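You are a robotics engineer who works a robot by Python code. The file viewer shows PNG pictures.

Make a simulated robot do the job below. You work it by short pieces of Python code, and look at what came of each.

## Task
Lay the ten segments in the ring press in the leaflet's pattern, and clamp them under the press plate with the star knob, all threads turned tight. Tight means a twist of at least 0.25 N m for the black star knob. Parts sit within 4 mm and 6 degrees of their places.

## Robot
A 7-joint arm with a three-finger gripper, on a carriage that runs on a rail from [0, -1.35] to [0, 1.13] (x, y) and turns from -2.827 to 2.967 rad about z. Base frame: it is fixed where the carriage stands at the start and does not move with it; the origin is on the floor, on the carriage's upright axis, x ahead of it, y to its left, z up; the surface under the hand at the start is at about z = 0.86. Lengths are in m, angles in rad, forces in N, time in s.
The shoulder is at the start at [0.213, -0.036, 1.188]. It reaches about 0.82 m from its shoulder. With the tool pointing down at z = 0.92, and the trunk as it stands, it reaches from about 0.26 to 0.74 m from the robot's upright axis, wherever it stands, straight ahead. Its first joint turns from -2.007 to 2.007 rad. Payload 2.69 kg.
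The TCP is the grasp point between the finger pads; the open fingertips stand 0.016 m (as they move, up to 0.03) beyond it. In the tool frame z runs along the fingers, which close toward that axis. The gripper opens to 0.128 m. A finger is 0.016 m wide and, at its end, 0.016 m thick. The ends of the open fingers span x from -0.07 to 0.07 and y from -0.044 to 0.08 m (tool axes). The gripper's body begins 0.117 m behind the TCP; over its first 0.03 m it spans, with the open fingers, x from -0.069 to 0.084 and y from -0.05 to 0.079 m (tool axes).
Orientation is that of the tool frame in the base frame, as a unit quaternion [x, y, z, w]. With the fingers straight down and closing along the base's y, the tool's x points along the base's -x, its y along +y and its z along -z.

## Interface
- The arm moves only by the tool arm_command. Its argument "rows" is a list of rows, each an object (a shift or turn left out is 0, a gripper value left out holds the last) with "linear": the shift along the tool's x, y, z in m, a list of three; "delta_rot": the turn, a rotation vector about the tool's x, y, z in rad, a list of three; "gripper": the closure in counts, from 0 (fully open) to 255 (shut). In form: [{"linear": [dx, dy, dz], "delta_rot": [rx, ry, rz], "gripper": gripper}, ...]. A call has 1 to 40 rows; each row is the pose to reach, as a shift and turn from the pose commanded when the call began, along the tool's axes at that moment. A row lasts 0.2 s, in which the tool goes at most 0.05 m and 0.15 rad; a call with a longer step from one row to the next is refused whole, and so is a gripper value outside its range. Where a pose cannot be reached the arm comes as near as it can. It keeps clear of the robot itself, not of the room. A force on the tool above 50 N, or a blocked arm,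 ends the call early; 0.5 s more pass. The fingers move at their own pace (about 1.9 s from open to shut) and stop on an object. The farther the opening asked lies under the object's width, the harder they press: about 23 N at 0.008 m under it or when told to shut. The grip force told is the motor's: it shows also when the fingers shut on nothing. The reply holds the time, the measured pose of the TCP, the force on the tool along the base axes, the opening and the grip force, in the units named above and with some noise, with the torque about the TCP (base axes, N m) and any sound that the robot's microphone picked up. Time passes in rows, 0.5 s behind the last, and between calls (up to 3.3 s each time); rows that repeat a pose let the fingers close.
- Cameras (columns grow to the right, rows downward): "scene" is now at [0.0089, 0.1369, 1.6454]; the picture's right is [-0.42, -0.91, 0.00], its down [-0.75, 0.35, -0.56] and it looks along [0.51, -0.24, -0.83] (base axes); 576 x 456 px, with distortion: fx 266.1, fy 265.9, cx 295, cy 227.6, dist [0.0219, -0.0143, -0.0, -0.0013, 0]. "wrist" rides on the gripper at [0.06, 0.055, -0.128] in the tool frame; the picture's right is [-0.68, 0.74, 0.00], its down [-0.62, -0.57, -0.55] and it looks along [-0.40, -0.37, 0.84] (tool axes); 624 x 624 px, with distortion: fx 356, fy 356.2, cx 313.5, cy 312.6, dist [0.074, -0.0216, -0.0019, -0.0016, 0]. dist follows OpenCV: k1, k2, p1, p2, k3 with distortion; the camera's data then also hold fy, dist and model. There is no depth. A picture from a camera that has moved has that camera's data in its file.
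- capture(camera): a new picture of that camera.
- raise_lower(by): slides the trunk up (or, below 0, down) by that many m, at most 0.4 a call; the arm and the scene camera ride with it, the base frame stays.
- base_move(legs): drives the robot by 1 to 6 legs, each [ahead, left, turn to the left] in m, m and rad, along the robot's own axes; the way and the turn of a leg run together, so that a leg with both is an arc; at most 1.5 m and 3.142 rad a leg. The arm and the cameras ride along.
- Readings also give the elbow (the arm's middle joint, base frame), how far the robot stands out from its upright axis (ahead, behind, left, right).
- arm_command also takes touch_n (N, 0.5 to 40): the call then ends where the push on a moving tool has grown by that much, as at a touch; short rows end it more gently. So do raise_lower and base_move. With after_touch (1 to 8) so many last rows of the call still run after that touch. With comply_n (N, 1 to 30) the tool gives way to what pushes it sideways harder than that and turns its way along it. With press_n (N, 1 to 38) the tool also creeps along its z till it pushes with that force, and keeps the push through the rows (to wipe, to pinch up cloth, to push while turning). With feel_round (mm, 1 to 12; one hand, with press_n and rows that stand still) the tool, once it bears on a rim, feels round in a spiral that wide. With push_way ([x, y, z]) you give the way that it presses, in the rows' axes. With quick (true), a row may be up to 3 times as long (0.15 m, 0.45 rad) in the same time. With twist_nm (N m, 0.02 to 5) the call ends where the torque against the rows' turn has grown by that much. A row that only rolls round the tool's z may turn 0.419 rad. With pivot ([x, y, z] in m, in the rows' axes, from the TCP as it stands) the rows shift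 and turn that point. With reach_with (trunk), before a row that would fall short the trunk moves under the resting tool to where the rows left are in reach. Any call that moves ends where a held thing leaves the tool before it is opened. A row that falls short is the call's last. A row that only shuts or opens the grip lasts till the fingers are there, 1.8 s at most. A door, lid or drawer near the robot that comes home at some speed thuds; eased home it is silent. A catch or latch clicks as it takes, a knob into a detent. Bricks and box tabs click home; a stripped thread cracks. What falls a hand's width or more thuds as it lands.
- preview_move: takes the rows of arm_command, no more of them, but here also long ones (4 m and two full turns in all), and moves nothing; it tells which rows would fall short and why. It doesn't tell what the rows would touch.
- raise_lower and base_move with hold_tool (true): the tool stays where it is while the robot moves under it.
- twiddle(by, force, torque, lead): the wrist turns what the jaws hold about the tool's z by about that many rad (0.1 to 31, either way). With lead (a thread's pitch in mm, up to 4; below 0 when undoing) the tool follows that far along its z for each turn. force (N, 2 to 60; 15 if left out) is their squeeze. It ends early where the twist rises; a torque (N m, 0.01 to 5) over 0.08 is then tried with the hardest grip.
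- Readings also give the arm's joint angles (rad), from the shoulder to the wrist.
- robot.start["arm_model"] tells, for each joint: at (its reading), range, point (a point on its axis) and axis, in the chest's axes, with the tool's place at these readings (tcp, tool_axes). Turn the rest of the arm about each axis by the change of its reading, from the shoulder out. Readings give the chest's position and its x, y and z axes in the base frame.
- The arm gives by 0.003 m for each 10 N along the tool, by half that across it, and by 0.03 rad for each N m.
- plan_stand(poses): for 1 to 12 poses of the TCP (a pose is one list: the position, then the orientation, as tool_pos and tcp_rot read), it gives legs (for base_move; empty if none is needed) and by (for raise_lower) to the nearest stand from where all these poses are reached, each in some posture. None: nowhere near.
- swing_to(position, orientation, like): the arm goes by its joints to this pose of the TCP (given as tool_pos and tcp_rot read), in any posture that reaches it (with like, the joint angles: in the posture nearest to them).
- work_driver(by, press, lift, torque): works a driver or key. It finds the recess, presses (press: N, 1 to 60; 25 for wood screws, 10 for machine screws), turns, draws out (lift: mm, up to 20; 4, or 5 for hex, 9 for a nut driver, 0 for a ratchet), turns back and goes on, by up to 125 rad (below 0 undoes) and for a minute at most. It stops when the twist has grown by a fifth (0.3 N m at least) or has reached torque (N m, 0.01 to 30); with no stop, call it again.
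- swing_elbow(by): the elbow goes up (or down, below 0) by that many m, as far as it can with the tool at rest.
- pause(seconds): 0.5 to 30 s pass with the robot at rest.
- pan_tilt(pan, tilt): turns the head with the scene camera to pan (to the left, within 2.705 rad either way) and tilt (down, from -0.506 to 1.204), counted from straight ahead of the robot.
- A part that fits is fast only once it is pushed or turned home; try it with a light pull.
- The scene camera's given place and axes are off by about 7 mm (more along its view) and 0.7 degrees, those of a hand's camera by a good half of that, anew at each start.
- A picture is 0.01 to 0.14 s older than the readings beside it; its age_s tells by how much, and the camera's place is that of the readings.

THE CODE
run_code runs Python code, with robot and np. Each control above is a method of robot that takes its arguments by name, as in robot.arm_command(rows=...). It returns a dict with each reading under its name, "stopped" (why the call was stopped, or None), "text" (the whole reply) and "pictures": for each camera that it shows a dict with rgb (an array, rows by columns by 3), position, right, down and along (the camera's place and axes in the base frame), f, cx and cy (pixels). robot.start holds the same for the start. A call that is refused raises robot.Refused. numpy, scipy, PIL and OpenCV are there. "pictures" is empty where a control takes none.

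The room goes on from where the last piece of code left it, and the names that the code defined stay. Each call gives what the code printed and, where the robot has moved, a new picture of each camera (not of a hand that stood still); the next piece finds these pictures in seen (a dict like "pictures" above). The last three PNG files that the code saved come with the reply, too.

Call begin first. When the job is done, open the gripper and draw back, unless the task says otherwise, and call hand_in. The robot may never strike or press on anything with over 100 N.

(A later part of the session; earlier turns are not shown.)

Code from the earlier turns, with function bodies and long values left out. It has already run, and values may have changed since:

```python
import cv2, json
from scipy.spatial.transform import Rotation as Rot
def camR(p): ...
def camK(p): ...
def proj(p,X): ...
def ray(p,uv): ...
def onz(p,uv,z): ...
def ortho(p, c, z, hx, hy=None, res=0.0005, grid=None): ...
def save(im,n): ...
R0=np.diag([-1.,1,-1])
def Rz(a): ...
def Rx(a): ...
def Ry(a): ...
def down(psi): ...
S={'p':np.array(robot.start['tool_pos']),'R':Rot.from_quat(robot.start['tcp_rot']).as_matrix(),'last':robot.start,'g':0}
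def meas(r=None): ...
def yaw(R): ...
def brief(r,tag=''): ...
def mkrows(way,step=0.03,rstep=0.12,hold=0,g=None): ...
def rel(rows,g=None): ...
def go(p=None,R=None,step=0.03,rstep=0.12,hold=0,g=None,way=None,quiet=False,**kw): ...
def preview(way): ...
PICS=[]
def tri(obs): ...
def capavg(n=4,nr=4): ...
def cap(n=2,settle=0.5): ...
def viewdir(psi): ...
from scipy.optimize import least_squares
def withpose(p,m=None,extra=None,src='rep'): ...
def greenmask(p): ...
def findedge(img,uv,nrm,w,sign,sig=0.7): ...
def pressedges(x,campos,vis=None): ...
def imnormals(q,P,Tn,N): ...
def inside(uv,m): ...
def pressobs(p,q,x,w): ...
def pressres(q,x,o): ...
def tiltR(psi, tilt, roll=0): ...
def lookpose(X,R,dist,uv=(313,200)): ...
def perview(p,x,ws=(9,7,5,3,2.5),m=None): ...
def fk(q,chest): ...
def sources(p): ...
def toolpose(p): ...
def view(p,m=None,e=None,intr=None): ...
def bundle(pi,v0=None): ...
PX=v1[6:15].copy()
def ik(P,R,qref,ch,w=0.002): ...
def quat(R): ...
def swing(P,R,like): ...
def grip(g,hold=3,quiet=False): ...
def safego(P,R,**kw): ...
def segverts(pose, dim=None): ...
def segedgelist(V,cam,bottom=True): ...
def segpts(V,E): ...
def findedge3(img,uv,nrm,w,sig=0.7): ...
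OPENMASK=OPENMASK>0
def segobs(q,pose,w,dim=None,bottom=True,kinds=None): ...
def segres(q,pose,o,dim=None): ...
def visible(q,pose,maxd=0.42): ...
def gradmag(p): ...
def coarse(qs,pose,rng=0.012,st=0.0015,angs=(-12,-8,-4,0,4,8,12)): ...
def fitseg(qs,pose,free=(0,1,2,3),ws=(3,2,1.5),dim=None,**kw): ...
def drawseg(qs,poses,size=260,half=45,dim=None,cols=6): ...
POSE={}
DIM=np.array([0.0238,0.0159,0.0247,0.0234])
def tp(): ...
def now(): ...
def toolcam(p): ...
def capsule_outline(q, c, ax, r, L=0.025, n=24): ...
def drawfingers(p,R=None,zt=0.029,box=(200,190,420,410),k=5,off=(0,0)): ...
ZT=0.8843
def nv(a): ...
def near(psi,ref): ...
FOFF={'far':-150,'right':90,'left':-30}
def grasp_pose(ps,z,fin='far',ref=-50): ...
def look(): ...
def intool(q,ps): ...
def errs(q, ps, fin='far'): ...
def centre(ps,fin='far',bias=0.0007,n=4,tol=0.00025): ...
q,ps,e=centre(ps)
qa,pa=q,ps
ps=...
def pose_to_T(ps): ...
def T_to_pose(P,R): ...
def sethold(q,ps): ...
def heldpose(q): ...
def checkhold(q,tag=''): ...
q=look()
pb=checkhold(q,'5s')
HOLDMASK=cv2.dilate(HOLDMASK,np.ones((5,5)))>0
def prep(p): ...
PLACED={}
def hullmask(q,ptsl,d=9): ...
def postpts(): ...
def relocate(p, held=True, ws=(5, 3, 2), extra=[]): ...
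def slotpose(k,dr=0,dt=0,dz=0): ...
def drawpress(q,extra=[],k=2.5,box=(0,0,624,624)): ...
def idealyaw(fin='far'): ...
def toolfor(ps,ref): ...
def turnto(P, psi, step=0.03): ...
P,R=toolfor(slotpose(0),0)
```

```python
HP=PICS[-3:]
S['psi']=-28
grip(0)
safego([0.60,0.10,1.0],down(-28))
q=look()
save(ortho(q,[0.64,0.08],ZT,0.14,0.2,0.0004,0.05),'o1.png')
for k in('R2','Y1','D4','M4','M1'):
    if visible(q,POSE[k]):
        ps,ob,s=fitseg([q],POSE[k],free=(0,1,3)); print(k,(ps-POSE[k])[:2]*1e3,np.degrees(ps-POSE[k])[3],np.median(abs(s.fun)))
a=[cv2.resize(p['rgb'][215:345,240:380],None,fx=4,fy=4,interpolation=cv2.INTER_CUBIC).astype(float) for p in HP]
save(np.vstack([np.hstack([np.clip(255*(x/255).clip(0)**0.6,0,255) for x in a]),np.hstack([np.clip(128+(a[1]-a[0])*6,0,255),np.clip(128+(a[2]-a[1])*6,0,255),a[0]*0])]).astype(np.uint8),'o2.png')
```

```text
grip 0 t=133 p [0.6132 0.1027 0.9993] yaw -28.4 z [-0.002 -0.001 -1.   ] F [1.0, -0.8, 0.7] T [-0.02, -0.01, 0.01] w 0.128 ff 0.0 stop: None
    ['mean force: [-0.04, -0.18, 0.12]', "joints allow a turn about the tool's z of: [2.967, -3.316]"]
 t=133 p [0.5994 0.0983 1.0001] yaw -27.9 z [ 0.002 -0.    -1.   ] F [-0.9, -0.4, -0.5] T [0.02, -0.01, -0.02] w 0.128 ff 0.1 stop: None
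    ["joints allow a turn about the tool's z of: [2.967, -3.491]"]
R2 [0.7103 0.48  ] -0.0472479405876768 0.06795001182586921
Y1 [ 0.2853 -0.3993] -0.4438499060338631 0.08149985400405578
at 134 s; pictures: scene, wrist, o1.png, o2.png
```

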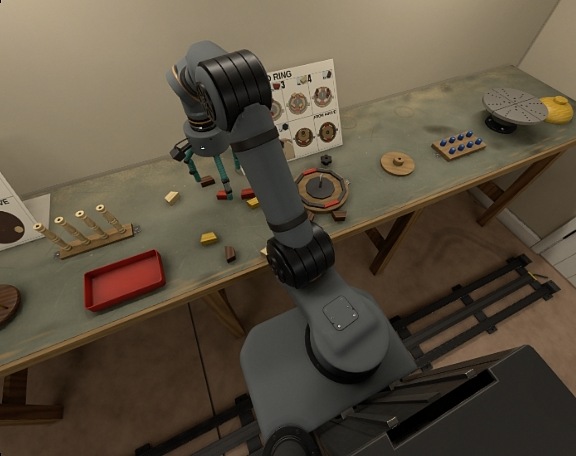

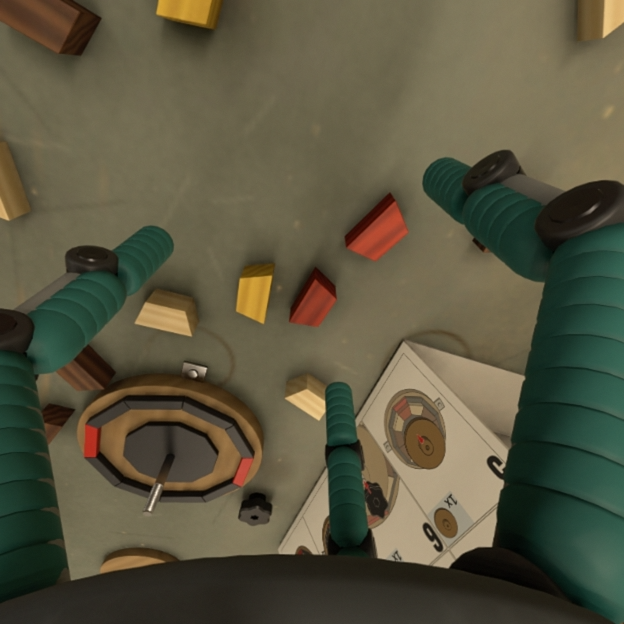

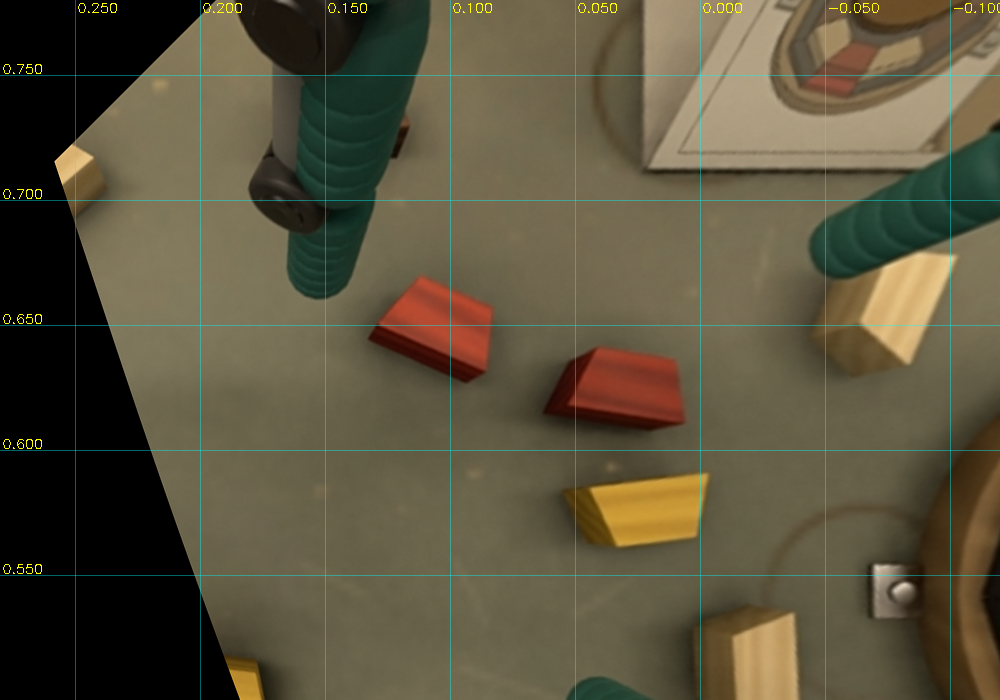

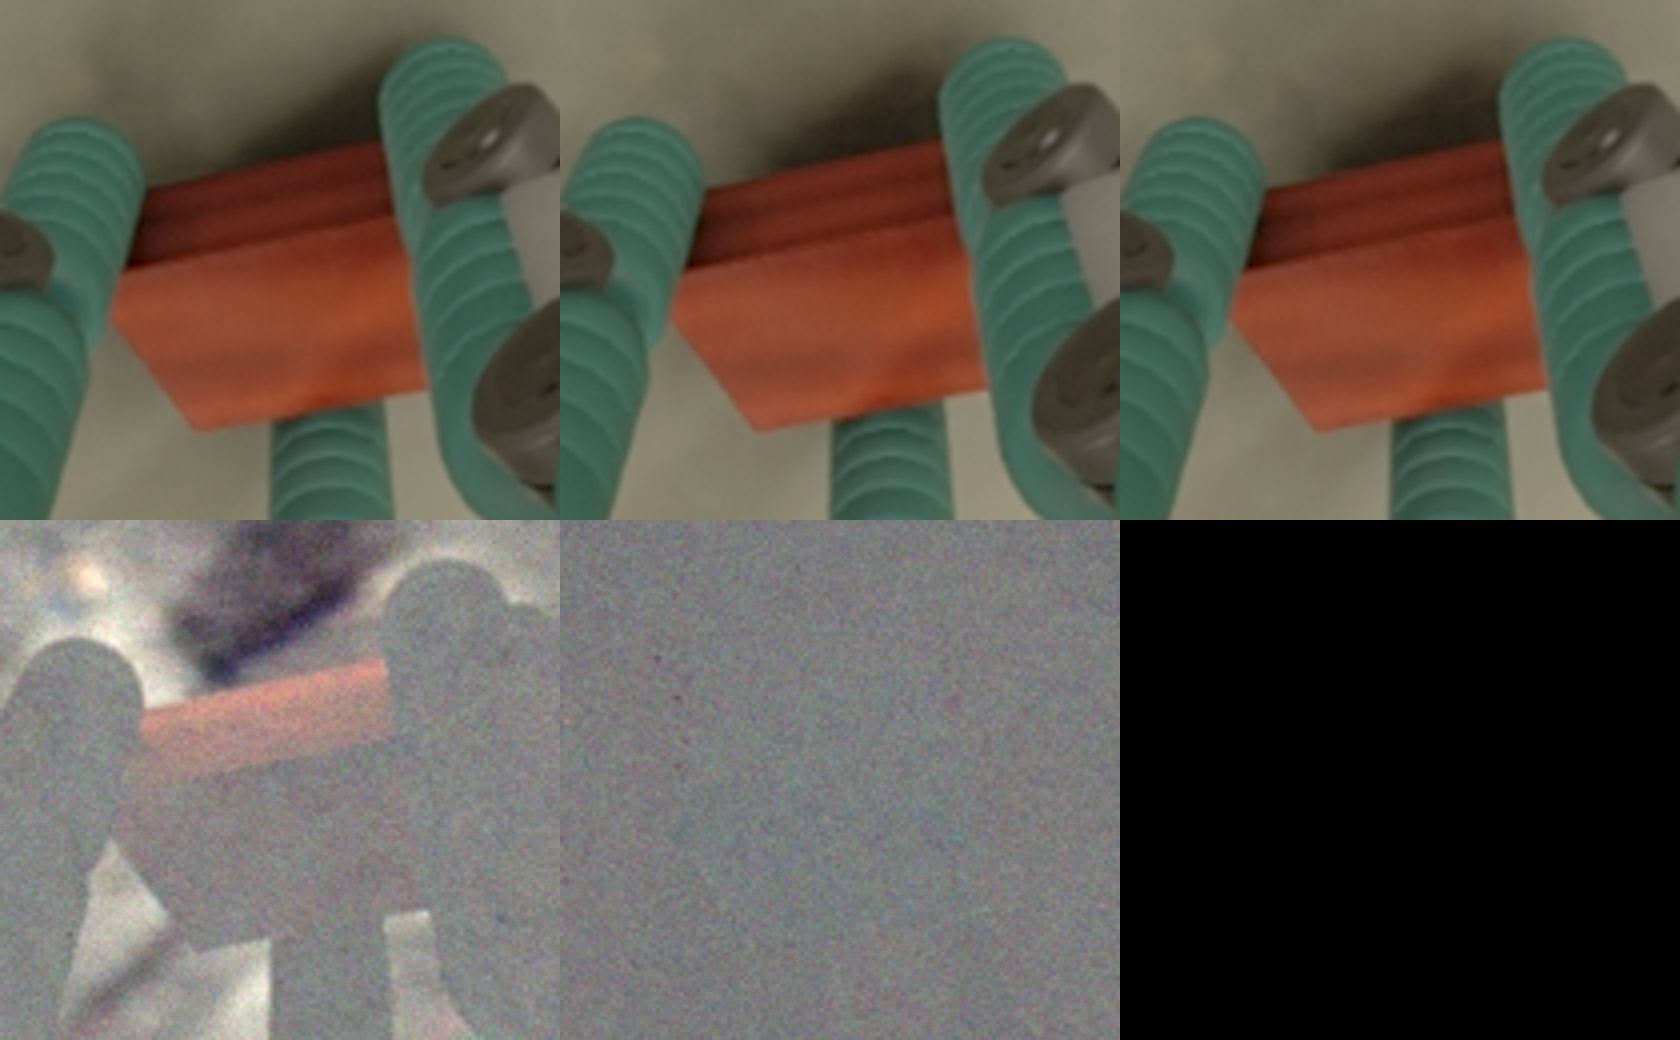

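```python
ps=coarse([q],np.array([0.649,0.108,ZT,np.radians(163)]),rng=0.006); ps,ob,s=fitseg([q],ps,free=(0,1,3)); POSE['R1']=ps; print(ps,np.degrees(ps[3]),np.median(abs(s.fun)))
RP=(DIM[2]+0.016)/np.sqrt(3); print(RP,2*(RP-0.008))
THIRD={'far':210,'right':90,'left':330}
def pinchT(ps,sg,third='far',tilt=0,h=0.009,t0=0.0):
    # tool pose for a pinch; third finger on side sg of the segment; tips h above its bottom
    a=ps[3]; n=nv(a); t=nv(a+np.pi/2)
    psi=np.degrees(a)+sg*90-(180-THIRD[third])
    R=Rot.from_rotvec(n*np.radians(tilt)*sg).as_matrix()@down(psi)
    f=np.radians(THIRD[third]); mid=np.array([-RP/2*np.cos(f),-RP/2*np.sin(f),0.021])
    c=np.array([ps[0],ps[1],ps[2]-DIM[3]+h+0.008])+t*t0
    return c-R@mid,R,psi
def perrs(q,ps,G):
    P,R,_=pinchT(ps,**G); f=np.radians(THIRD[G.get('third','far')]); mid=np.array([-RP/2*np.cos(f),-RP/2*np.sin(f),0.021])
    d=(q['TP']+q['TR']@mid)-(P+R@mid); rv=Rot.from_matrix(q['TR']@R.T).as_rotvec()
    return np.dot(d,nv(ps[3])),np.dot(d,nv(ps[3]+np.pi/2)),np.degrees(rv[2]),d[2]
def centre(ps,G,n=4,tol=0.0003,usez=True):
    for i in range(n+1):
        q=look(); ps,ob,s=fitseg([q],ps,free=(0,1,3),ws=(3,2,1.5)); e=perrs(q,ps,G)
        print(' centre',ps[:2],'%.1f'%np.degrees(ps[3]),'res %.2f n=%d'%(np.median(abs(s.fun)),len(s.fun)),'err n %.2f t %.2f yaw %.2f z %.2f'%(e[0]*1e3,e[1]*1e3,e[2],e[3]*1e3))
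        if (abs(e[0])<tol and abs(e[1])<0.0008 and abs(e[2])<0.6 and (not usez or abs(e[3])<0.0009)) or i==n: break
        if max(abs(e[0]),abs(e[1]))>0.004: raise RuntimeError('large error')
        go(S['p']-0.85*e[0]*nv(ps[3])-0.85*e[1]*nv(ps[3]+np.pi/2)-(np.array([0,0,0.8*e[3]]) if usez and abs(e[3])>0.0005 else 0),Rz(-e[2] if abs(e[2])>0.3 else 0)@S['R'],hold=1,quiet=True)
    return q,ps,e
G=dict(sg=-1)
P,R,psi=pinchT(ps,**G); print(P,psi)
turnto([P[0],P[1],0.97],near(psi,100)); grip(169)
safego([P[0],P[1],0.922],R)
q=look(); ps,ob,s=fitseg([q],ps,free=(0,1,3),ws=(4,3,2)); print(ps,np.median(abs(s.fun)),perrs(q,ps,G))
save(drawseg([q],[ps],size=700,half=90),'o1.png')
```

```text
[0.6523 0.1026 0.8843 2.7281] 156.30577767315285 0.07216730185581555
0.02349815595601777 0.030996311912035543
[0.657  0.1134 0.8989] 96.30577767315285
 t=138 p [0.656  0.1113 0.9702] yaw 96.6 z [-0.004 -0.002 -1.   ] F [0.6, 0.3, -0.7] T [0.01, 0.01, 0.0] w 0.128 ff 0.1 stop: None
    ["joints allow a turn about the tool's z of: [5.236, -1.222]"]
   q [0.033, -0.293, 0.784, 1.185, -0.4, 1.395, -1.824]
grip 169 t=141 p [0.6563 0.1111 0.9703] yaw 96.5 z [-0.005 -0.003 -1.   ] F [0.4, -0.1, -0.5] T [0.0, 0.02, -0.01] w 0.0427 ff 0.0 stop: None
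    ['mean force: [0.01, 0.19, 0.13]', "joints allow a turn about the tool's z of: [5.236, -1.222]"]
 t=142 p [0.6569 0.1127 0.9218] yaw 96.5 z [-0.005 -0.003 -1.   ] F [-0.6, 0.1, -0.6] T [-0.02, 0.01, 0.0] w 0.0427 ff 0.0 stop: None
    ["joints allow a turn about the tool's z of: [5.061, -1.222]"]
[0.6519 0.1027 0.8843 2.7205] 0.11637528563511604 (np.float64(-0.000899033920838777), np.float64(0.0013498538333411752), np.float64(0.46230783039043294), np.float64(0.022377170089642906))
at 142 s; pictures: scene, wrist, o1.png
```

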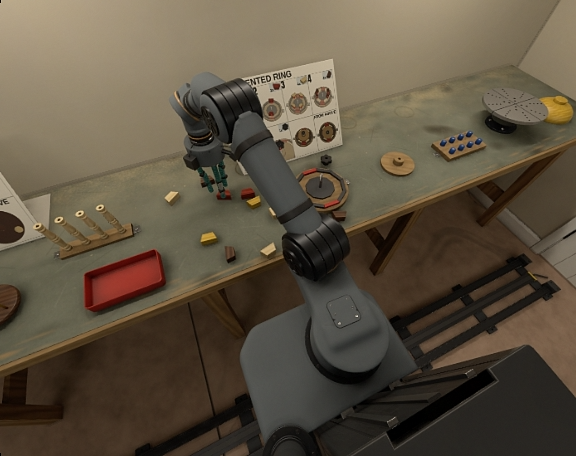

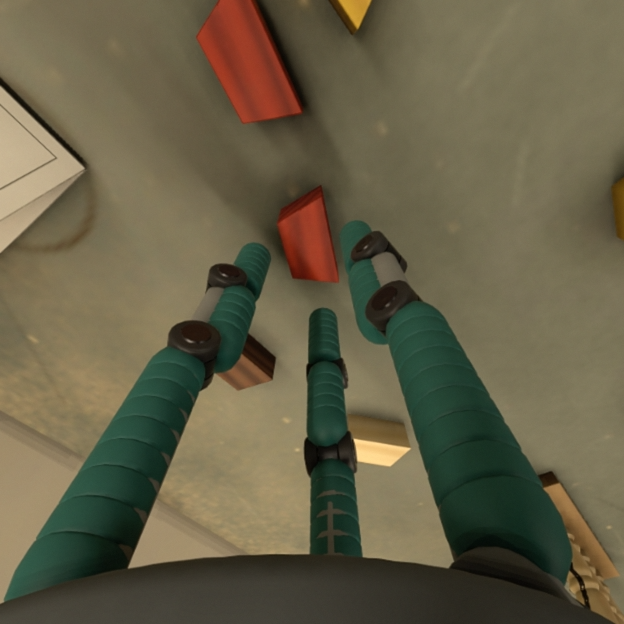

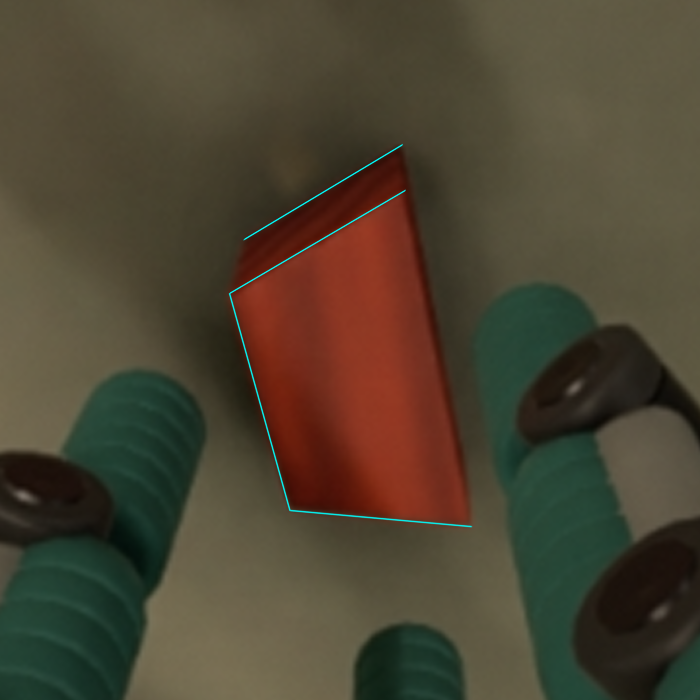

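```python
def segedgelist(V,cam,bottom=True):
    fac=[]
    for i in range(4):
        a,b=V[i],V[(i+1)%4]; n=np.cross(b-a,V[i]-V[i+4]); fac.append(np.dot(cam-a,n)/np.linalg.norm(n)/np.linalg.norm(cam-a))
    E=[]; thr=0.42*np.linalg.norm(cam-V[0])
    for i in range(4):
        j=(i+1)%4
        if fac[i]<0.006: E.append((i,j,'sil'))
        elif fac[i]>thr:
            E.append((i,j,'in'))
            if bottom: E.append((i+4,j+4,'bot'))
        if (fac[i]>0)!=(fac[j]>0) and max(fac[i],fac[j])>0.25 and not 0.006<min(fac[i],fac[j]): E.append((j,j+4,'vert'))
    return E
e=perrs(q,ps,G)
r=go(S['p']-e[0]*nv(ps[3])-e[1]*nv(ps[3]+np.pi/2),Rz(-e[2])@S['R'],quiet=True)
r=go([*S['p'][:2],P[2]],step=0.003,touch_n=4)
q,ps,e=centre(ps,G); qa,pa=q,ps
grip(186,hold=1); grip(207,hold=4)
q=look(); ps,ob,s=fitseg([q],ps,free=(0,1,3),ws=(3,2,1.5)); print(ps,np.median(abs(s.fun)),len(s.fun),perrs(q,ps,G)); sethold(q,ps); qb,pb=q,ps
go(S['p']+[0,0,0.0025],step=0.002); q=look(); pc=checkhold(q,'up')
save(drawseg([qa,qb,q],[pa,pb,pc],size=600,half=80),'o1.png')
```

```text
t=145 p [0.6568 0.1126 0.8979] yaw 95.9 z [-0.006 -0.003 -1.   ] F [-0.3, -0.2, 0.7] T [-0.01, 0.04, 0.01] w 0.0427 ff 0.0 stop: None
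    ["joints allow a turn about the tool's z of: [4.887, -1.222]"]
 centre [0.6518 0.102 ] 156.2 res 0.09 n=23 err n -0.34 t -0.15 yaw -0.29 z -0.61
 centre [0.6519 0.1025] 156.1 res 0.08 n=23 err n -0.25 t -0.01 yaw -0.23 z 0.87
grip 186 t=147 p [0.6569 0.1122 0.9011] yaw 95.9 z [-0.006 -0.003 -1.   ] F [-0.1, -0.1, 0.0] T [0.01, 0.0, 0.01] w 0.0345 ff 0.1 stop: None
    ['mean force: [-0.01, -0.21, -0.28]', "joints allow a turn about the tool's z of: [4.887, -1.222]"]
grip 207 t=149 p [0.6569 0.1122 0.901 ] yaw 95.9 z [-0.006 -0.003 -1.   ] F [0.1, 0.5, -0.6] T [-0.01, 0.02, 0.01] w 0.0309 ff 14.1 stop: None
    ['mean force: [0.14, 0.1, 0.01]', "joints allow a turn about the tool's z of: [4.887, -1.222]"]
[0.652  0.1029 0.8843 2.7242] 0.08700923753244502 14 (np.float64(-0.00033510590676973095), np.float64(0.0003880491781457432), np.float64(-0.2174497756489596), np.float64(0.0007658356996200766))
 t=150 p [0.657  0.1124 0.9026] yaw 95.9 z [-0.006 -0.003 -1.   ] F [1.2, 1.2, 0.2] T [0.06, 0.0, 0.01] w 0.0309 ff 14.1 stop: None
    ["joints allow a turn about the tool's z of: [4.887, -1.222]"]
 hold up dn 0.05 dt -0.02 dyaw -0.21 res 0.06 n=10 w 0.0309 ff 14.1
at 150 s; pictures: scene, wrist, o1.png
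```

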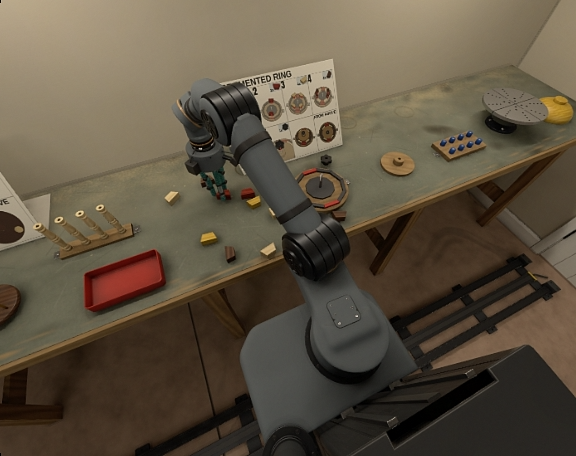

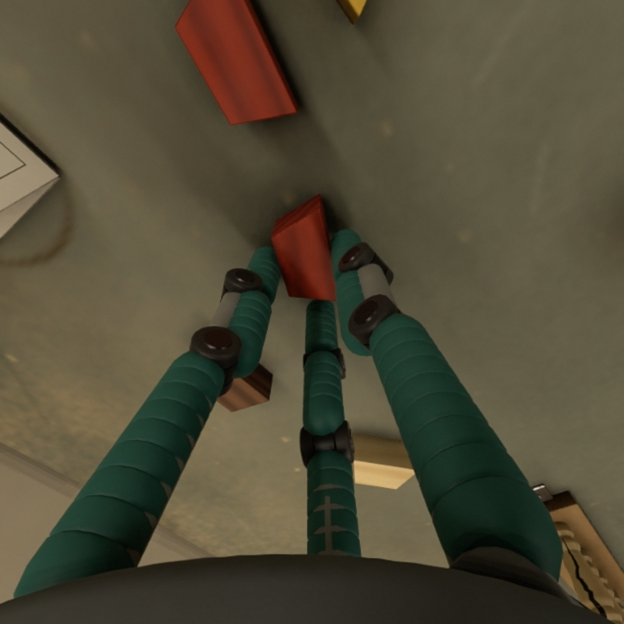

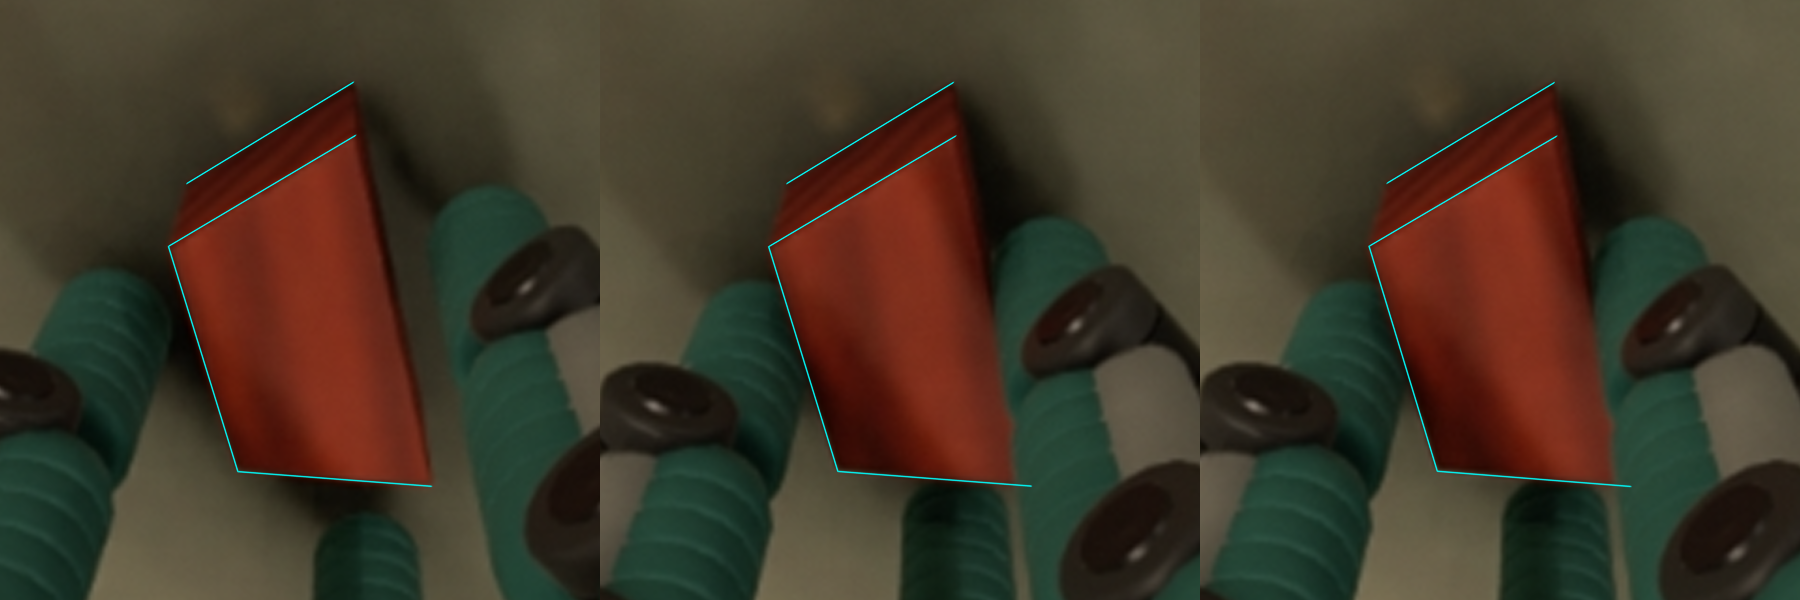

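```python
def greenraw(p):
    im=p['rgb'].astype(float); m=(im[...,1]>im[...,0]*1.25+3)
    return cv2.morphologyEx(m.astype(np.uint8),cv2.MORPH_OPEN,np.ones((3,3)))
PINCHMASK=np.zeros((624,624),np.uint8)
for poly in ([(10,600),(190,352),(189,334),(208,322),(222,292),(221,272),(246,264),(252,245),(275,244),(284,262),(260,368),(236,380),(148,575)],[(327,234),(345,224),(362,236),(380,246),(397,268),(392,292),(402,312),(420,320),(565,545),(562,590),(440,565),(372,358),(348,348),(330,280)],[(304,298),(338,298),(348,356),(358,428),(364,560),(304,560),(298,436)],[(0,595),(300,548),(624,570),(624,624),(0,624)]):
    cv2.fillPoly(PINCHMASK,[np.array(poly,np.int32)],1)
PINCHMASK=cv2.dilate(PINCHMASK,np.ones((5,5)))>0
def prep(p):
    if 'fl' not in p:
        p['fl']=p['rgb'].astype(np.float32); m=greenmask(p)
        if p['w']>0.12: m=m|OPENMASK
        if 0.028<p['w']<0.034: m=m|PINCHMASK
        p['gm']=m
    return p
def handview(q):
    # only the right finger can hide the held segment
    g=greenraw(q); g[:,:329]=0; g[296:,:336]=0
    q=dict(q); q['gm']=cv2.dilate(g,np.ones((5,5)))>0; return q
def checkhold(q,tag=''):
    p0=heldpose(q); ps,ob,s=fitseg([handview(q)],p0,free=(0,1,3),ws=(2.5,1.5),kinds=('sil','in'))
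    d=ps-p0; dn,dt,dy=np.dot(d[:3],nv(ps[3]))*1e3,np.dot(d[:3],nv(ps[3]+np.pi/2))*1e3,np.degrees(d[3])
    print(' hold',tag,'dn %.2f dt %.2f dyaw %.2f res %.2f n=%d'%(dn,dt,dy,np.median(abs(s.fun)),len(s.fun)),'w',S['last']['grip_width'],'ff',S['last']['finger_force']); return ps
pc=checkhold(q,'ref'); sethold(q,pc); qs=[q]; pss=[pc]
z=0.9055; go([*S['p'][:2],z],step=0.002,quiet=True)
S['psi']=96
for xy,psi in [((0.61,0.17),30),((0.64,0.16),96),((0.58,0.15),-20),((0.63,0.18),60)]:
    turnto([*xy,z],psi); q=look(); qs.append(q); pss.append(checkhold(q))
save(drawseg(qs,pss,size=380,half=70),'o1.png')
```

```text
hold ref dn 0.01 dt -0.00 dyaw -0.28 res 0.07 n=19 w 0.0309 ff 14.1
 t=153 p [0.6089 0.1688 0.9055] yaw 30.1 z [ 0.003 -0.005 -1.   ] F [0.2, 0.2, 0.9] T [-0.04, -0.03, 0.01] w 0.0309 ff 13.6 stop: None
    ["joints allow a turn about the tool's z of: [3.665, -2.618]"]
   q [-0.099, -0.274, 0.757, 1.536, -0.271, 0.99, -0.412]
 hold  dn -0.10 dt 0.17 dyaw 0.05 res 0.14 n=19 w 0.0309 ff 13.8
 t=156 p [0.6403 0.1584 0.9057] yaw 96.3 z [ 0.002 -0.007 -1.   ] F [-0.6, 0.2, -0.7] T [0.02, -0.04, 0.05] w 0.0309 ff 13.9 stop: None
    ["joints allow a turn about the tool's z of: [4.887, -1.396]"]
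   q [-0.003, -0.356, 0.855, 1.326, -0.312, 1.129, -1.623]
 hold  dn 0.01 dt -0.01 dyaw 0.13 res 0.07 n=19 w 0.0309 ff 14.3
 t=161 p [0.5791 0.1462 0.9049] yaw -19.9 z [-0.003 -0.004 -1.   ] F [0.0, -0.3, -0.3] T [0.0, -0.05, -0.03] w 0.0309 ff 13.8 stop: None
    ["joints allow a turn about the tool's z of: [2.793, -3.491]"]
   q [-0.164, -0.159, 0.656, 1.754, -0.227, 0.855, 0.447]
 hold  dn -0.05 dt 0.07 dyaw 0.36 res 0.07 n=19 w 0.0309 ff 13.6
 t=164 p [0.6307 0.1788 0.9048] yaw 60.1 z [ 0.001 -0.002 -1.   ] F [0.3, 0.2, -0.2] T [0.01, 0.03, 0.03] w 0.0309 ff 13.6 stop: None
    ["joints allow a turn about the tool's z of: [4.189, -2.094]"]
   q [-0.077, -0.305, 0.838, 1.367, -0.298, 1.1, -0.963]
 hold  dn -0.10 dt -0.01 dyaw 0.18 res 0.08 n=18 w 0.0309 ff 13.8
at 164 s; pictures: scene, wrist, o1.png
```

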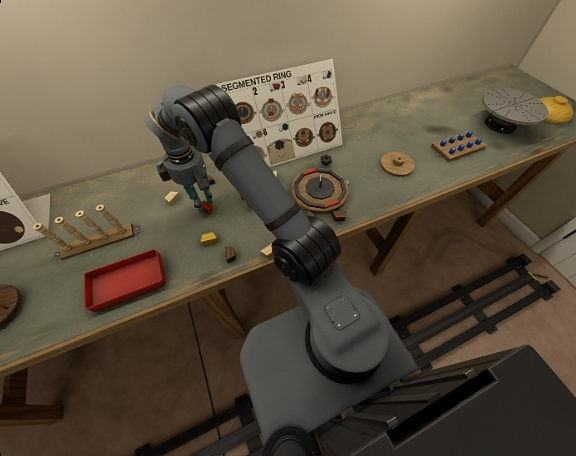

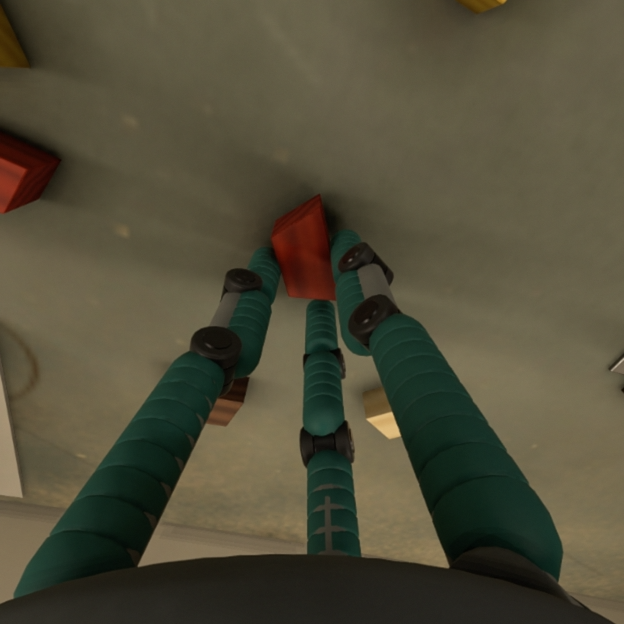

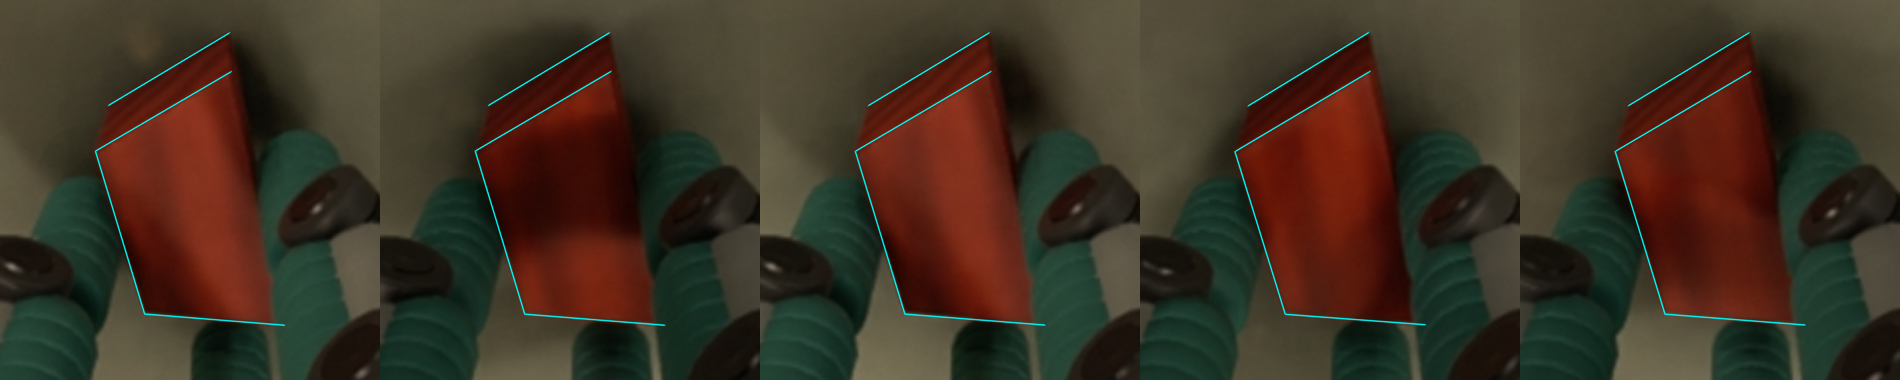

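```python
sethold(qs[2],pss[2])
ZC=0.955
P,R=toolfor(slotpose(0),0); print(P,yaw(R))
turnto([0.61,0.14,0.91],-60)
go([0.61,0.14,ZC],quiet=True)
safego([P[0]+0.01,P[1]+0.06,ZC],R,quiet=True); safego([P[0],P[1],ZC],R)
q=relocate(cap()); print(q['e'],q['pres'],q['po'][2].sum()); checkhold(q)
save(drawpress(q,[(heldpose(q),(0,255,255)),(slotpose(0),(255,255,0))]),'o1.png')
```

```text
[ 0.6023 -0.2214  0.9193] -59.973826515837764
 t=168 p [0.6091 0.1361 0.9105] yaw -60.0 z [-0.003 -0.005 -1.   ] F [0.6, 0.5, 0.6] T [0.04, 0.04, 0.03] w 0.0309 ff 13.4 stop: None
    ["joints allow a turn about the tool's z of: [2.094, -4.189]"]
   q [-0.244, -0.003, 0.717, 1.6, -0.265, 0.967, 1.044]
 t=173 p [ 0.6031 -0.2245  0.9561] yaw -59.7 z [ 0.007  0.    -1.   ] F [1.1, -0.4, -0.7] T [0.02, -0.01, -0.01] w 0.0309 ff 14.3 stop: None
    ["joints allow a turn about the tool's z of: [2.967, -3.316]"]
[-0.0003  0.0004 -0.0001  0.     -0.0001  0.0002] 0.1724317929344155 211
 hold  dn 0.03 dt -0.03 dyaw -0.01 res 0.19 n=19 w 0.0309 ff 13.6
at 174 s; pictures: scene, wrist, o1.png
```

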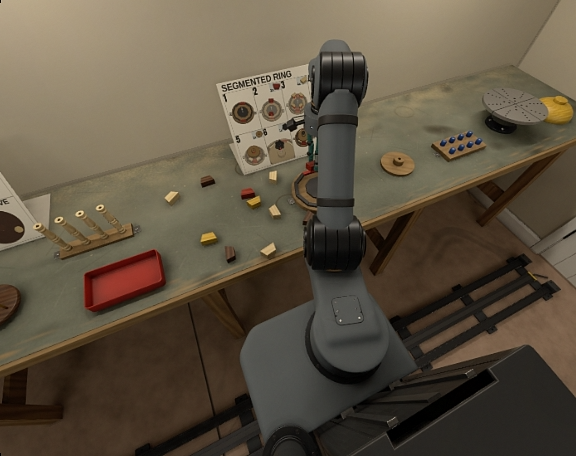

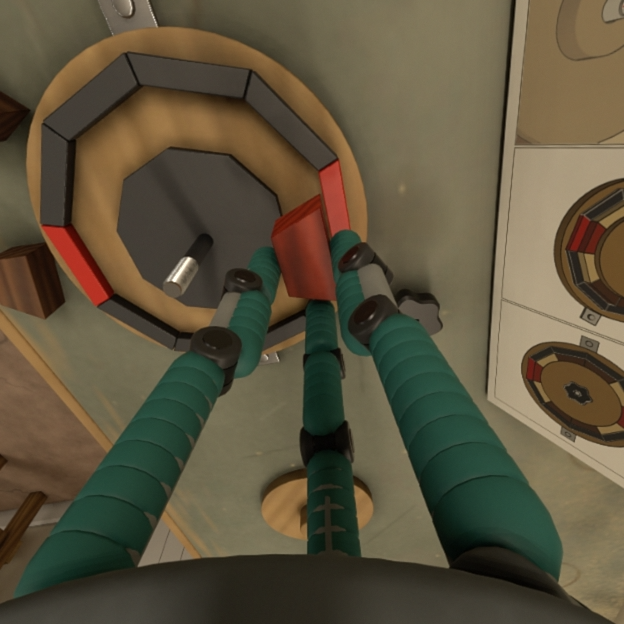

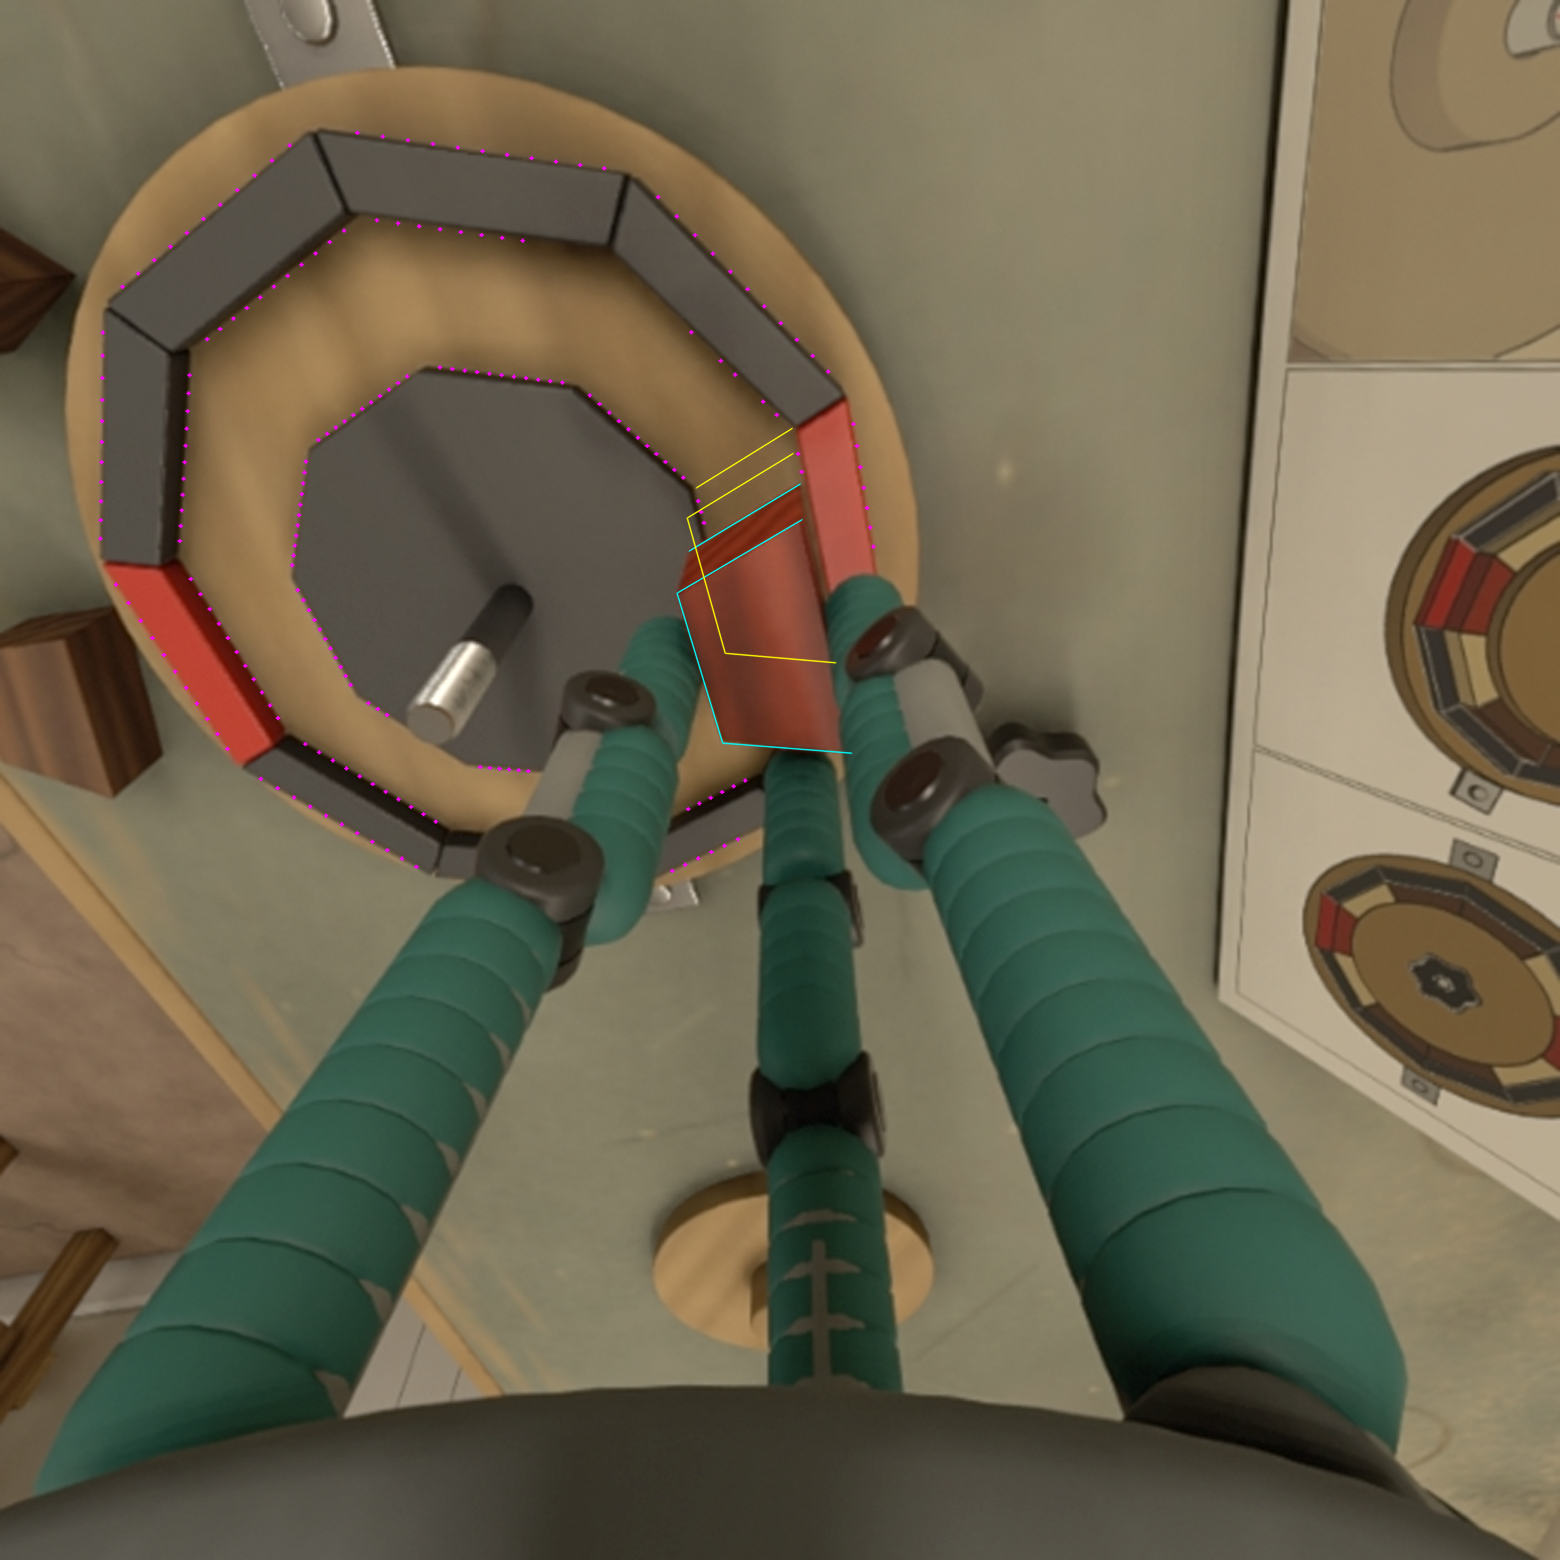

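```python
def sync(q): S['p'],S['R']=q['TP'].copy(),q['TR'].copy()
def slerr(q,tg):
    h=heldpose(q); Ph,Rh=pose_to_T(h); b=Ph+Rh@[0,0,-DIM[3]]; d=b-(tg[:3]-[0,0,DIM[3]]); n=nv(tg[3]); t=nv(tg[3]+np.pi/2)
    tl=np.array([h[4],h[5],0])
    return np.array([np.dot(d,n)*1e3,np.dot(d,t)*1e3,d[2]*1e3,(np.degrees(h[3]-tg[3])+180)%360-180,np.degrees(np.dot(tl,n)),np.degrees(np.dot(tl,t))])
def fe(e): return 'n %.2f t %.2f z %.2f yaw %.2f tilt %.2f %.2f'%tuple(e)
def nudge(q,tg,gain=0.9,rot=True,usez=True,**kw):
    # shift and turn about the held segment's bottom centre
    e=slerr(q,tg); n=nv(tg[3]); t=nv(tg[3]+np.pi/2); h=heldpose(q); b=h[:3]-[0,0,DIM[3]]
    rv=-np.radians(np.array([0,0,e[3]])*(abs(e[3])>0.2)+e[4]*n*(abs(e[4])>0.3)+e[5]*t*(abs(e[5])>0.3))*gain*rot; Q=Rot.from_rotvec(rv).as_matrix()
    sync(q); d=-(e[0]*n+e[1]*t)*1e-3*gain-np.array([0,0,e[2]*1e-3*usez*(abs(e[2])>0.5)])
    return go(b+Q@(S['p']-b)+d,Q@S['R'],hold=1,quiet=True,**kw)
def servo(tg,n=6,tol=(0.15,0.25,0.8,0.35),**kw):
    for i in range(n+1):
        q=relocate(cap()); e=slerr(q,tg); print('  servo',fe(e),'res %.2f n=%d'%(q['pres'],q['po'][2].sum()),(q['e']*1e3).round(1))
        if (np.abs(e[:4])<tol).all() or i==n: break
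        r=nudge(q,tg,step=0.006,**kw)
        if r['stopped']: raise RuntimeError('touched')
    sync(q); return q,e
q,e=servo(slotpose(0,dz=0.012),n=1)
q,e=servo(slotpose(0,dz=0.008))
r=go(S['p']-[0,0,e[2]*1e-3+0.008+0.002],step=0.001,touch_n=3)
q=relocate(cap()); print(fe(slerr(q,slotpose(0))),S['last']['mean force']); ph=checkhold(q)
save(drawpress(q,[(ph,(0,255,255)),(slotpose(0),(255,255,0))],k=5,box=(200,140,420,360)),'o1.png')
```

```text
servo n 0.87 t -2.71 z 24.98 yaw 0.27 tilt -0.45 -0.11 res 0.19 n=209 [-0.2  0.7 -0.1  0.1 -0.2  0.2]
  servo n -0.04 t 1.33 z -0.78 yaw -0.17 tilt 0.24 0.20 res 0.22 n=205 [-0.2  0.5  0.7  0.2 -0.2  0.5]
  servo n -0.05 t 1.27 z 3.31 yaw -0.18 tilt 0.23 0.18 res 0.23 n=206 [-0.4  0.6  0.5  0.3 -0.1  0.3]
  servo n 0.28 t -0.36 z 0.80 yaw -0.18 tilt 0.25 0.13 res 0.24 n=201 [ 0.   0.1  0.3  0.3 -0.   0.1]
  servo n -0.21 t -0.21 z 0.03 yaw -0.20 tilt 0.25 0.14 res 0.24 n=202 [-0.1  0.7 -0.3  0.2 -0.3  0.5]
  servo n -0.21 t -0.18 z 0.04 yaw -0.20 tilt 0.25 0.15 res 0.26 n=204 [-0.1  0.7 -0.3  0.3 -0.3  0.6]
  servo n -0.21 t -0.18 z 0.05 yaw -0.19 tilt 0.26 0.15 res 0.25 n=202 [-0.1  0.7 -0.3  0.3 -0.3  0.6]
  servo n 0.25 t 0.78 z -0.04 yaw -0.20 tilt 0.27 0.15 res 0.25 n=203 [-0.5 -0.2 -0.1  0.1 -0.2  0.1]
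  servo n -0.24 t -0.26 z -0.13 yaw -0.21 tilt 0.27 0.15 res 0.25 n=202 [-0.1  0.2  0.5  0.2 -0.2  0.7]
 t=185 p [ 0.6033 -0.2228  0.918 ] yaw -60.2 z [ 0.002  0.008 -1.   ] F [-0.2, -1.0, 1.5] T [-0.02, 0.01, -0.03] w 0.0309 ff 13.6 stop: None
    ["joints allow a turn about the tool's z of: [2.967, -3.491]"]
n 0.09 t -0.53 z -1.26 yaw -0.20 tilt 0.30 0.12 [-0.29, -0.24, 0.5]
 hold  dn 0.12 dt -0.01 dyaw 0.21 res 0.13 n=19 w 0.0309 ff 13.1
at 185 s; pictures: scene, wrist, o1.png
```

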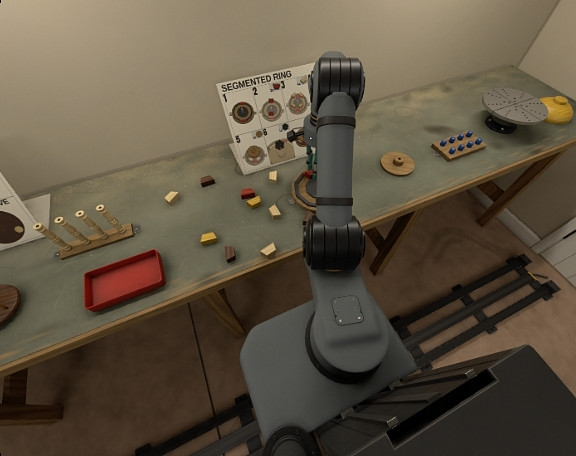

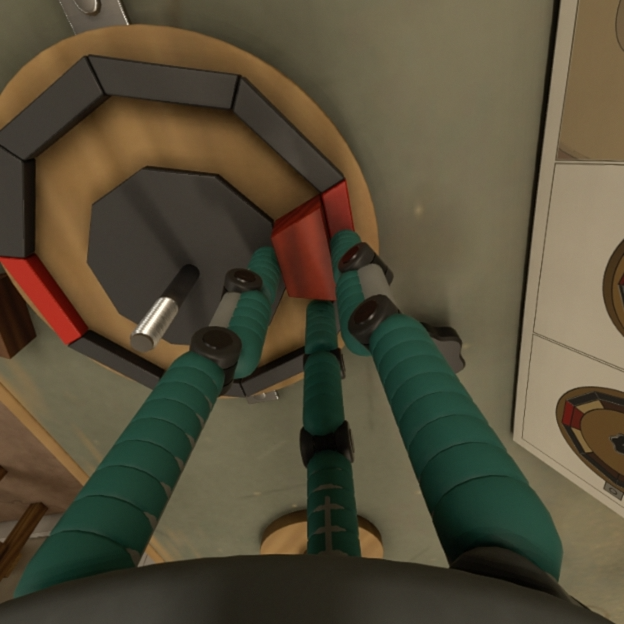

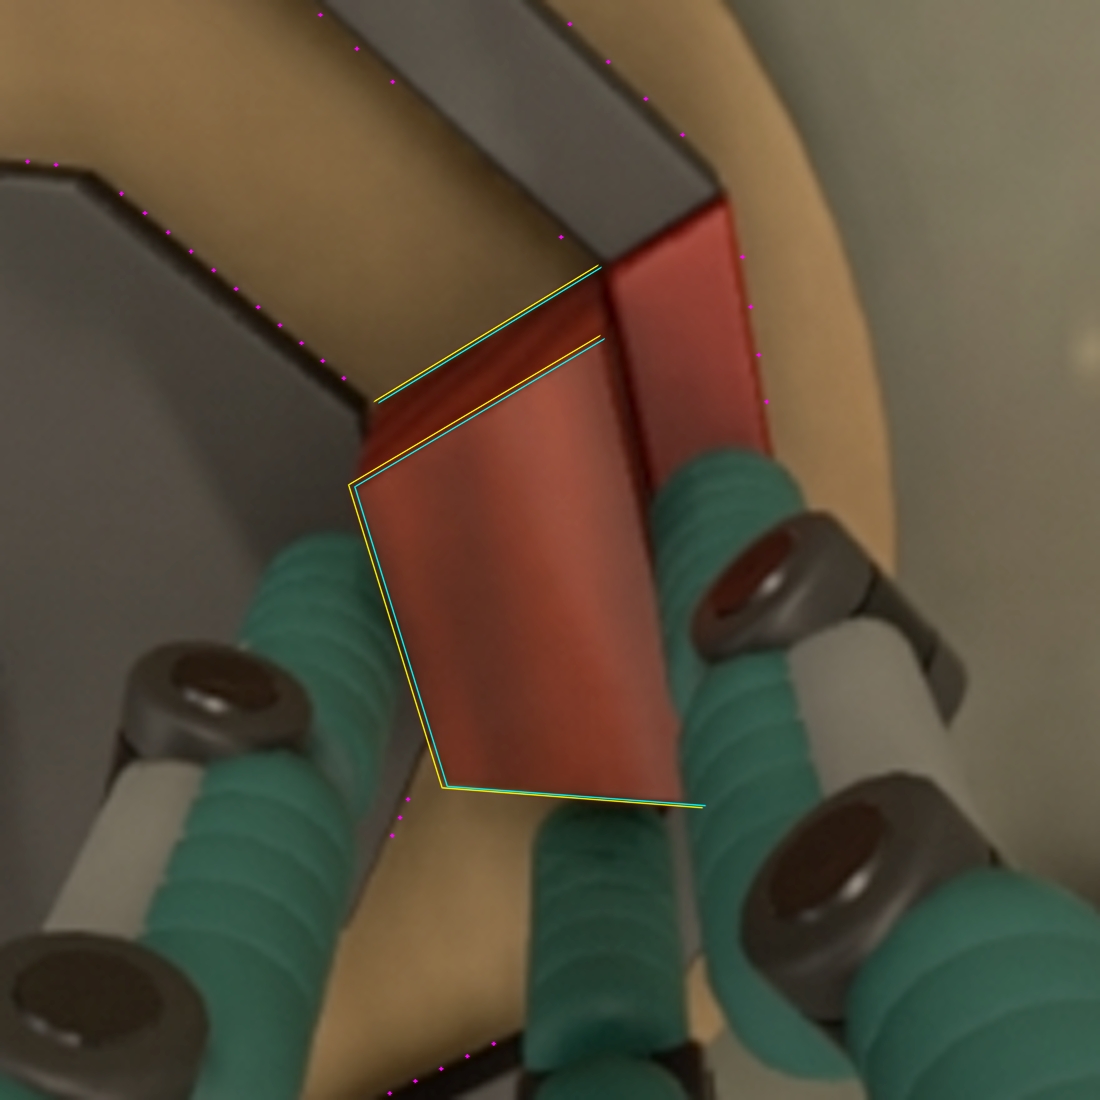

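```python
r=go(S['p']+[0,0.0004,-0.003],step=0.0005,touch_n=3)
q=relocate(cap()); print(fe(slerr(q,slotpose(0))),S['last']['mean force']); ph=checkhold(q)
```

```text
!! t=187 p [ 0.603  -0.2226  0.9179] yaw -60.2 z [ 0.002  0.008 -1.   ] F [0.5, -0.4, 0.3] T [0.0, -0.01, -0.01] w 0.0309 ff 14.1 stop: stopped in row 5: the force on the tool changed by as much as was asked; the commanded pose now lies on the row's line, as far along as the tool got
    ["joints allow a turn about the tool's z of: [2.967, -3.491]", "stopped in row 5: the force on the tool changed by as much as was asked; the commanded pose now lies on the row's line, as far along as the tool got"]
n -0.02 t -0.44 z -1.35 yaw -0.18 tilt 0.31 0.15 [-0.05, -0.02, 0.18]
 hold  dn 0.15 dt 0.03 dyaw 0.35 res 0.09 n=19 w 0.0309 ff 14.2
at 187 s; pictures: scene, wrist
```

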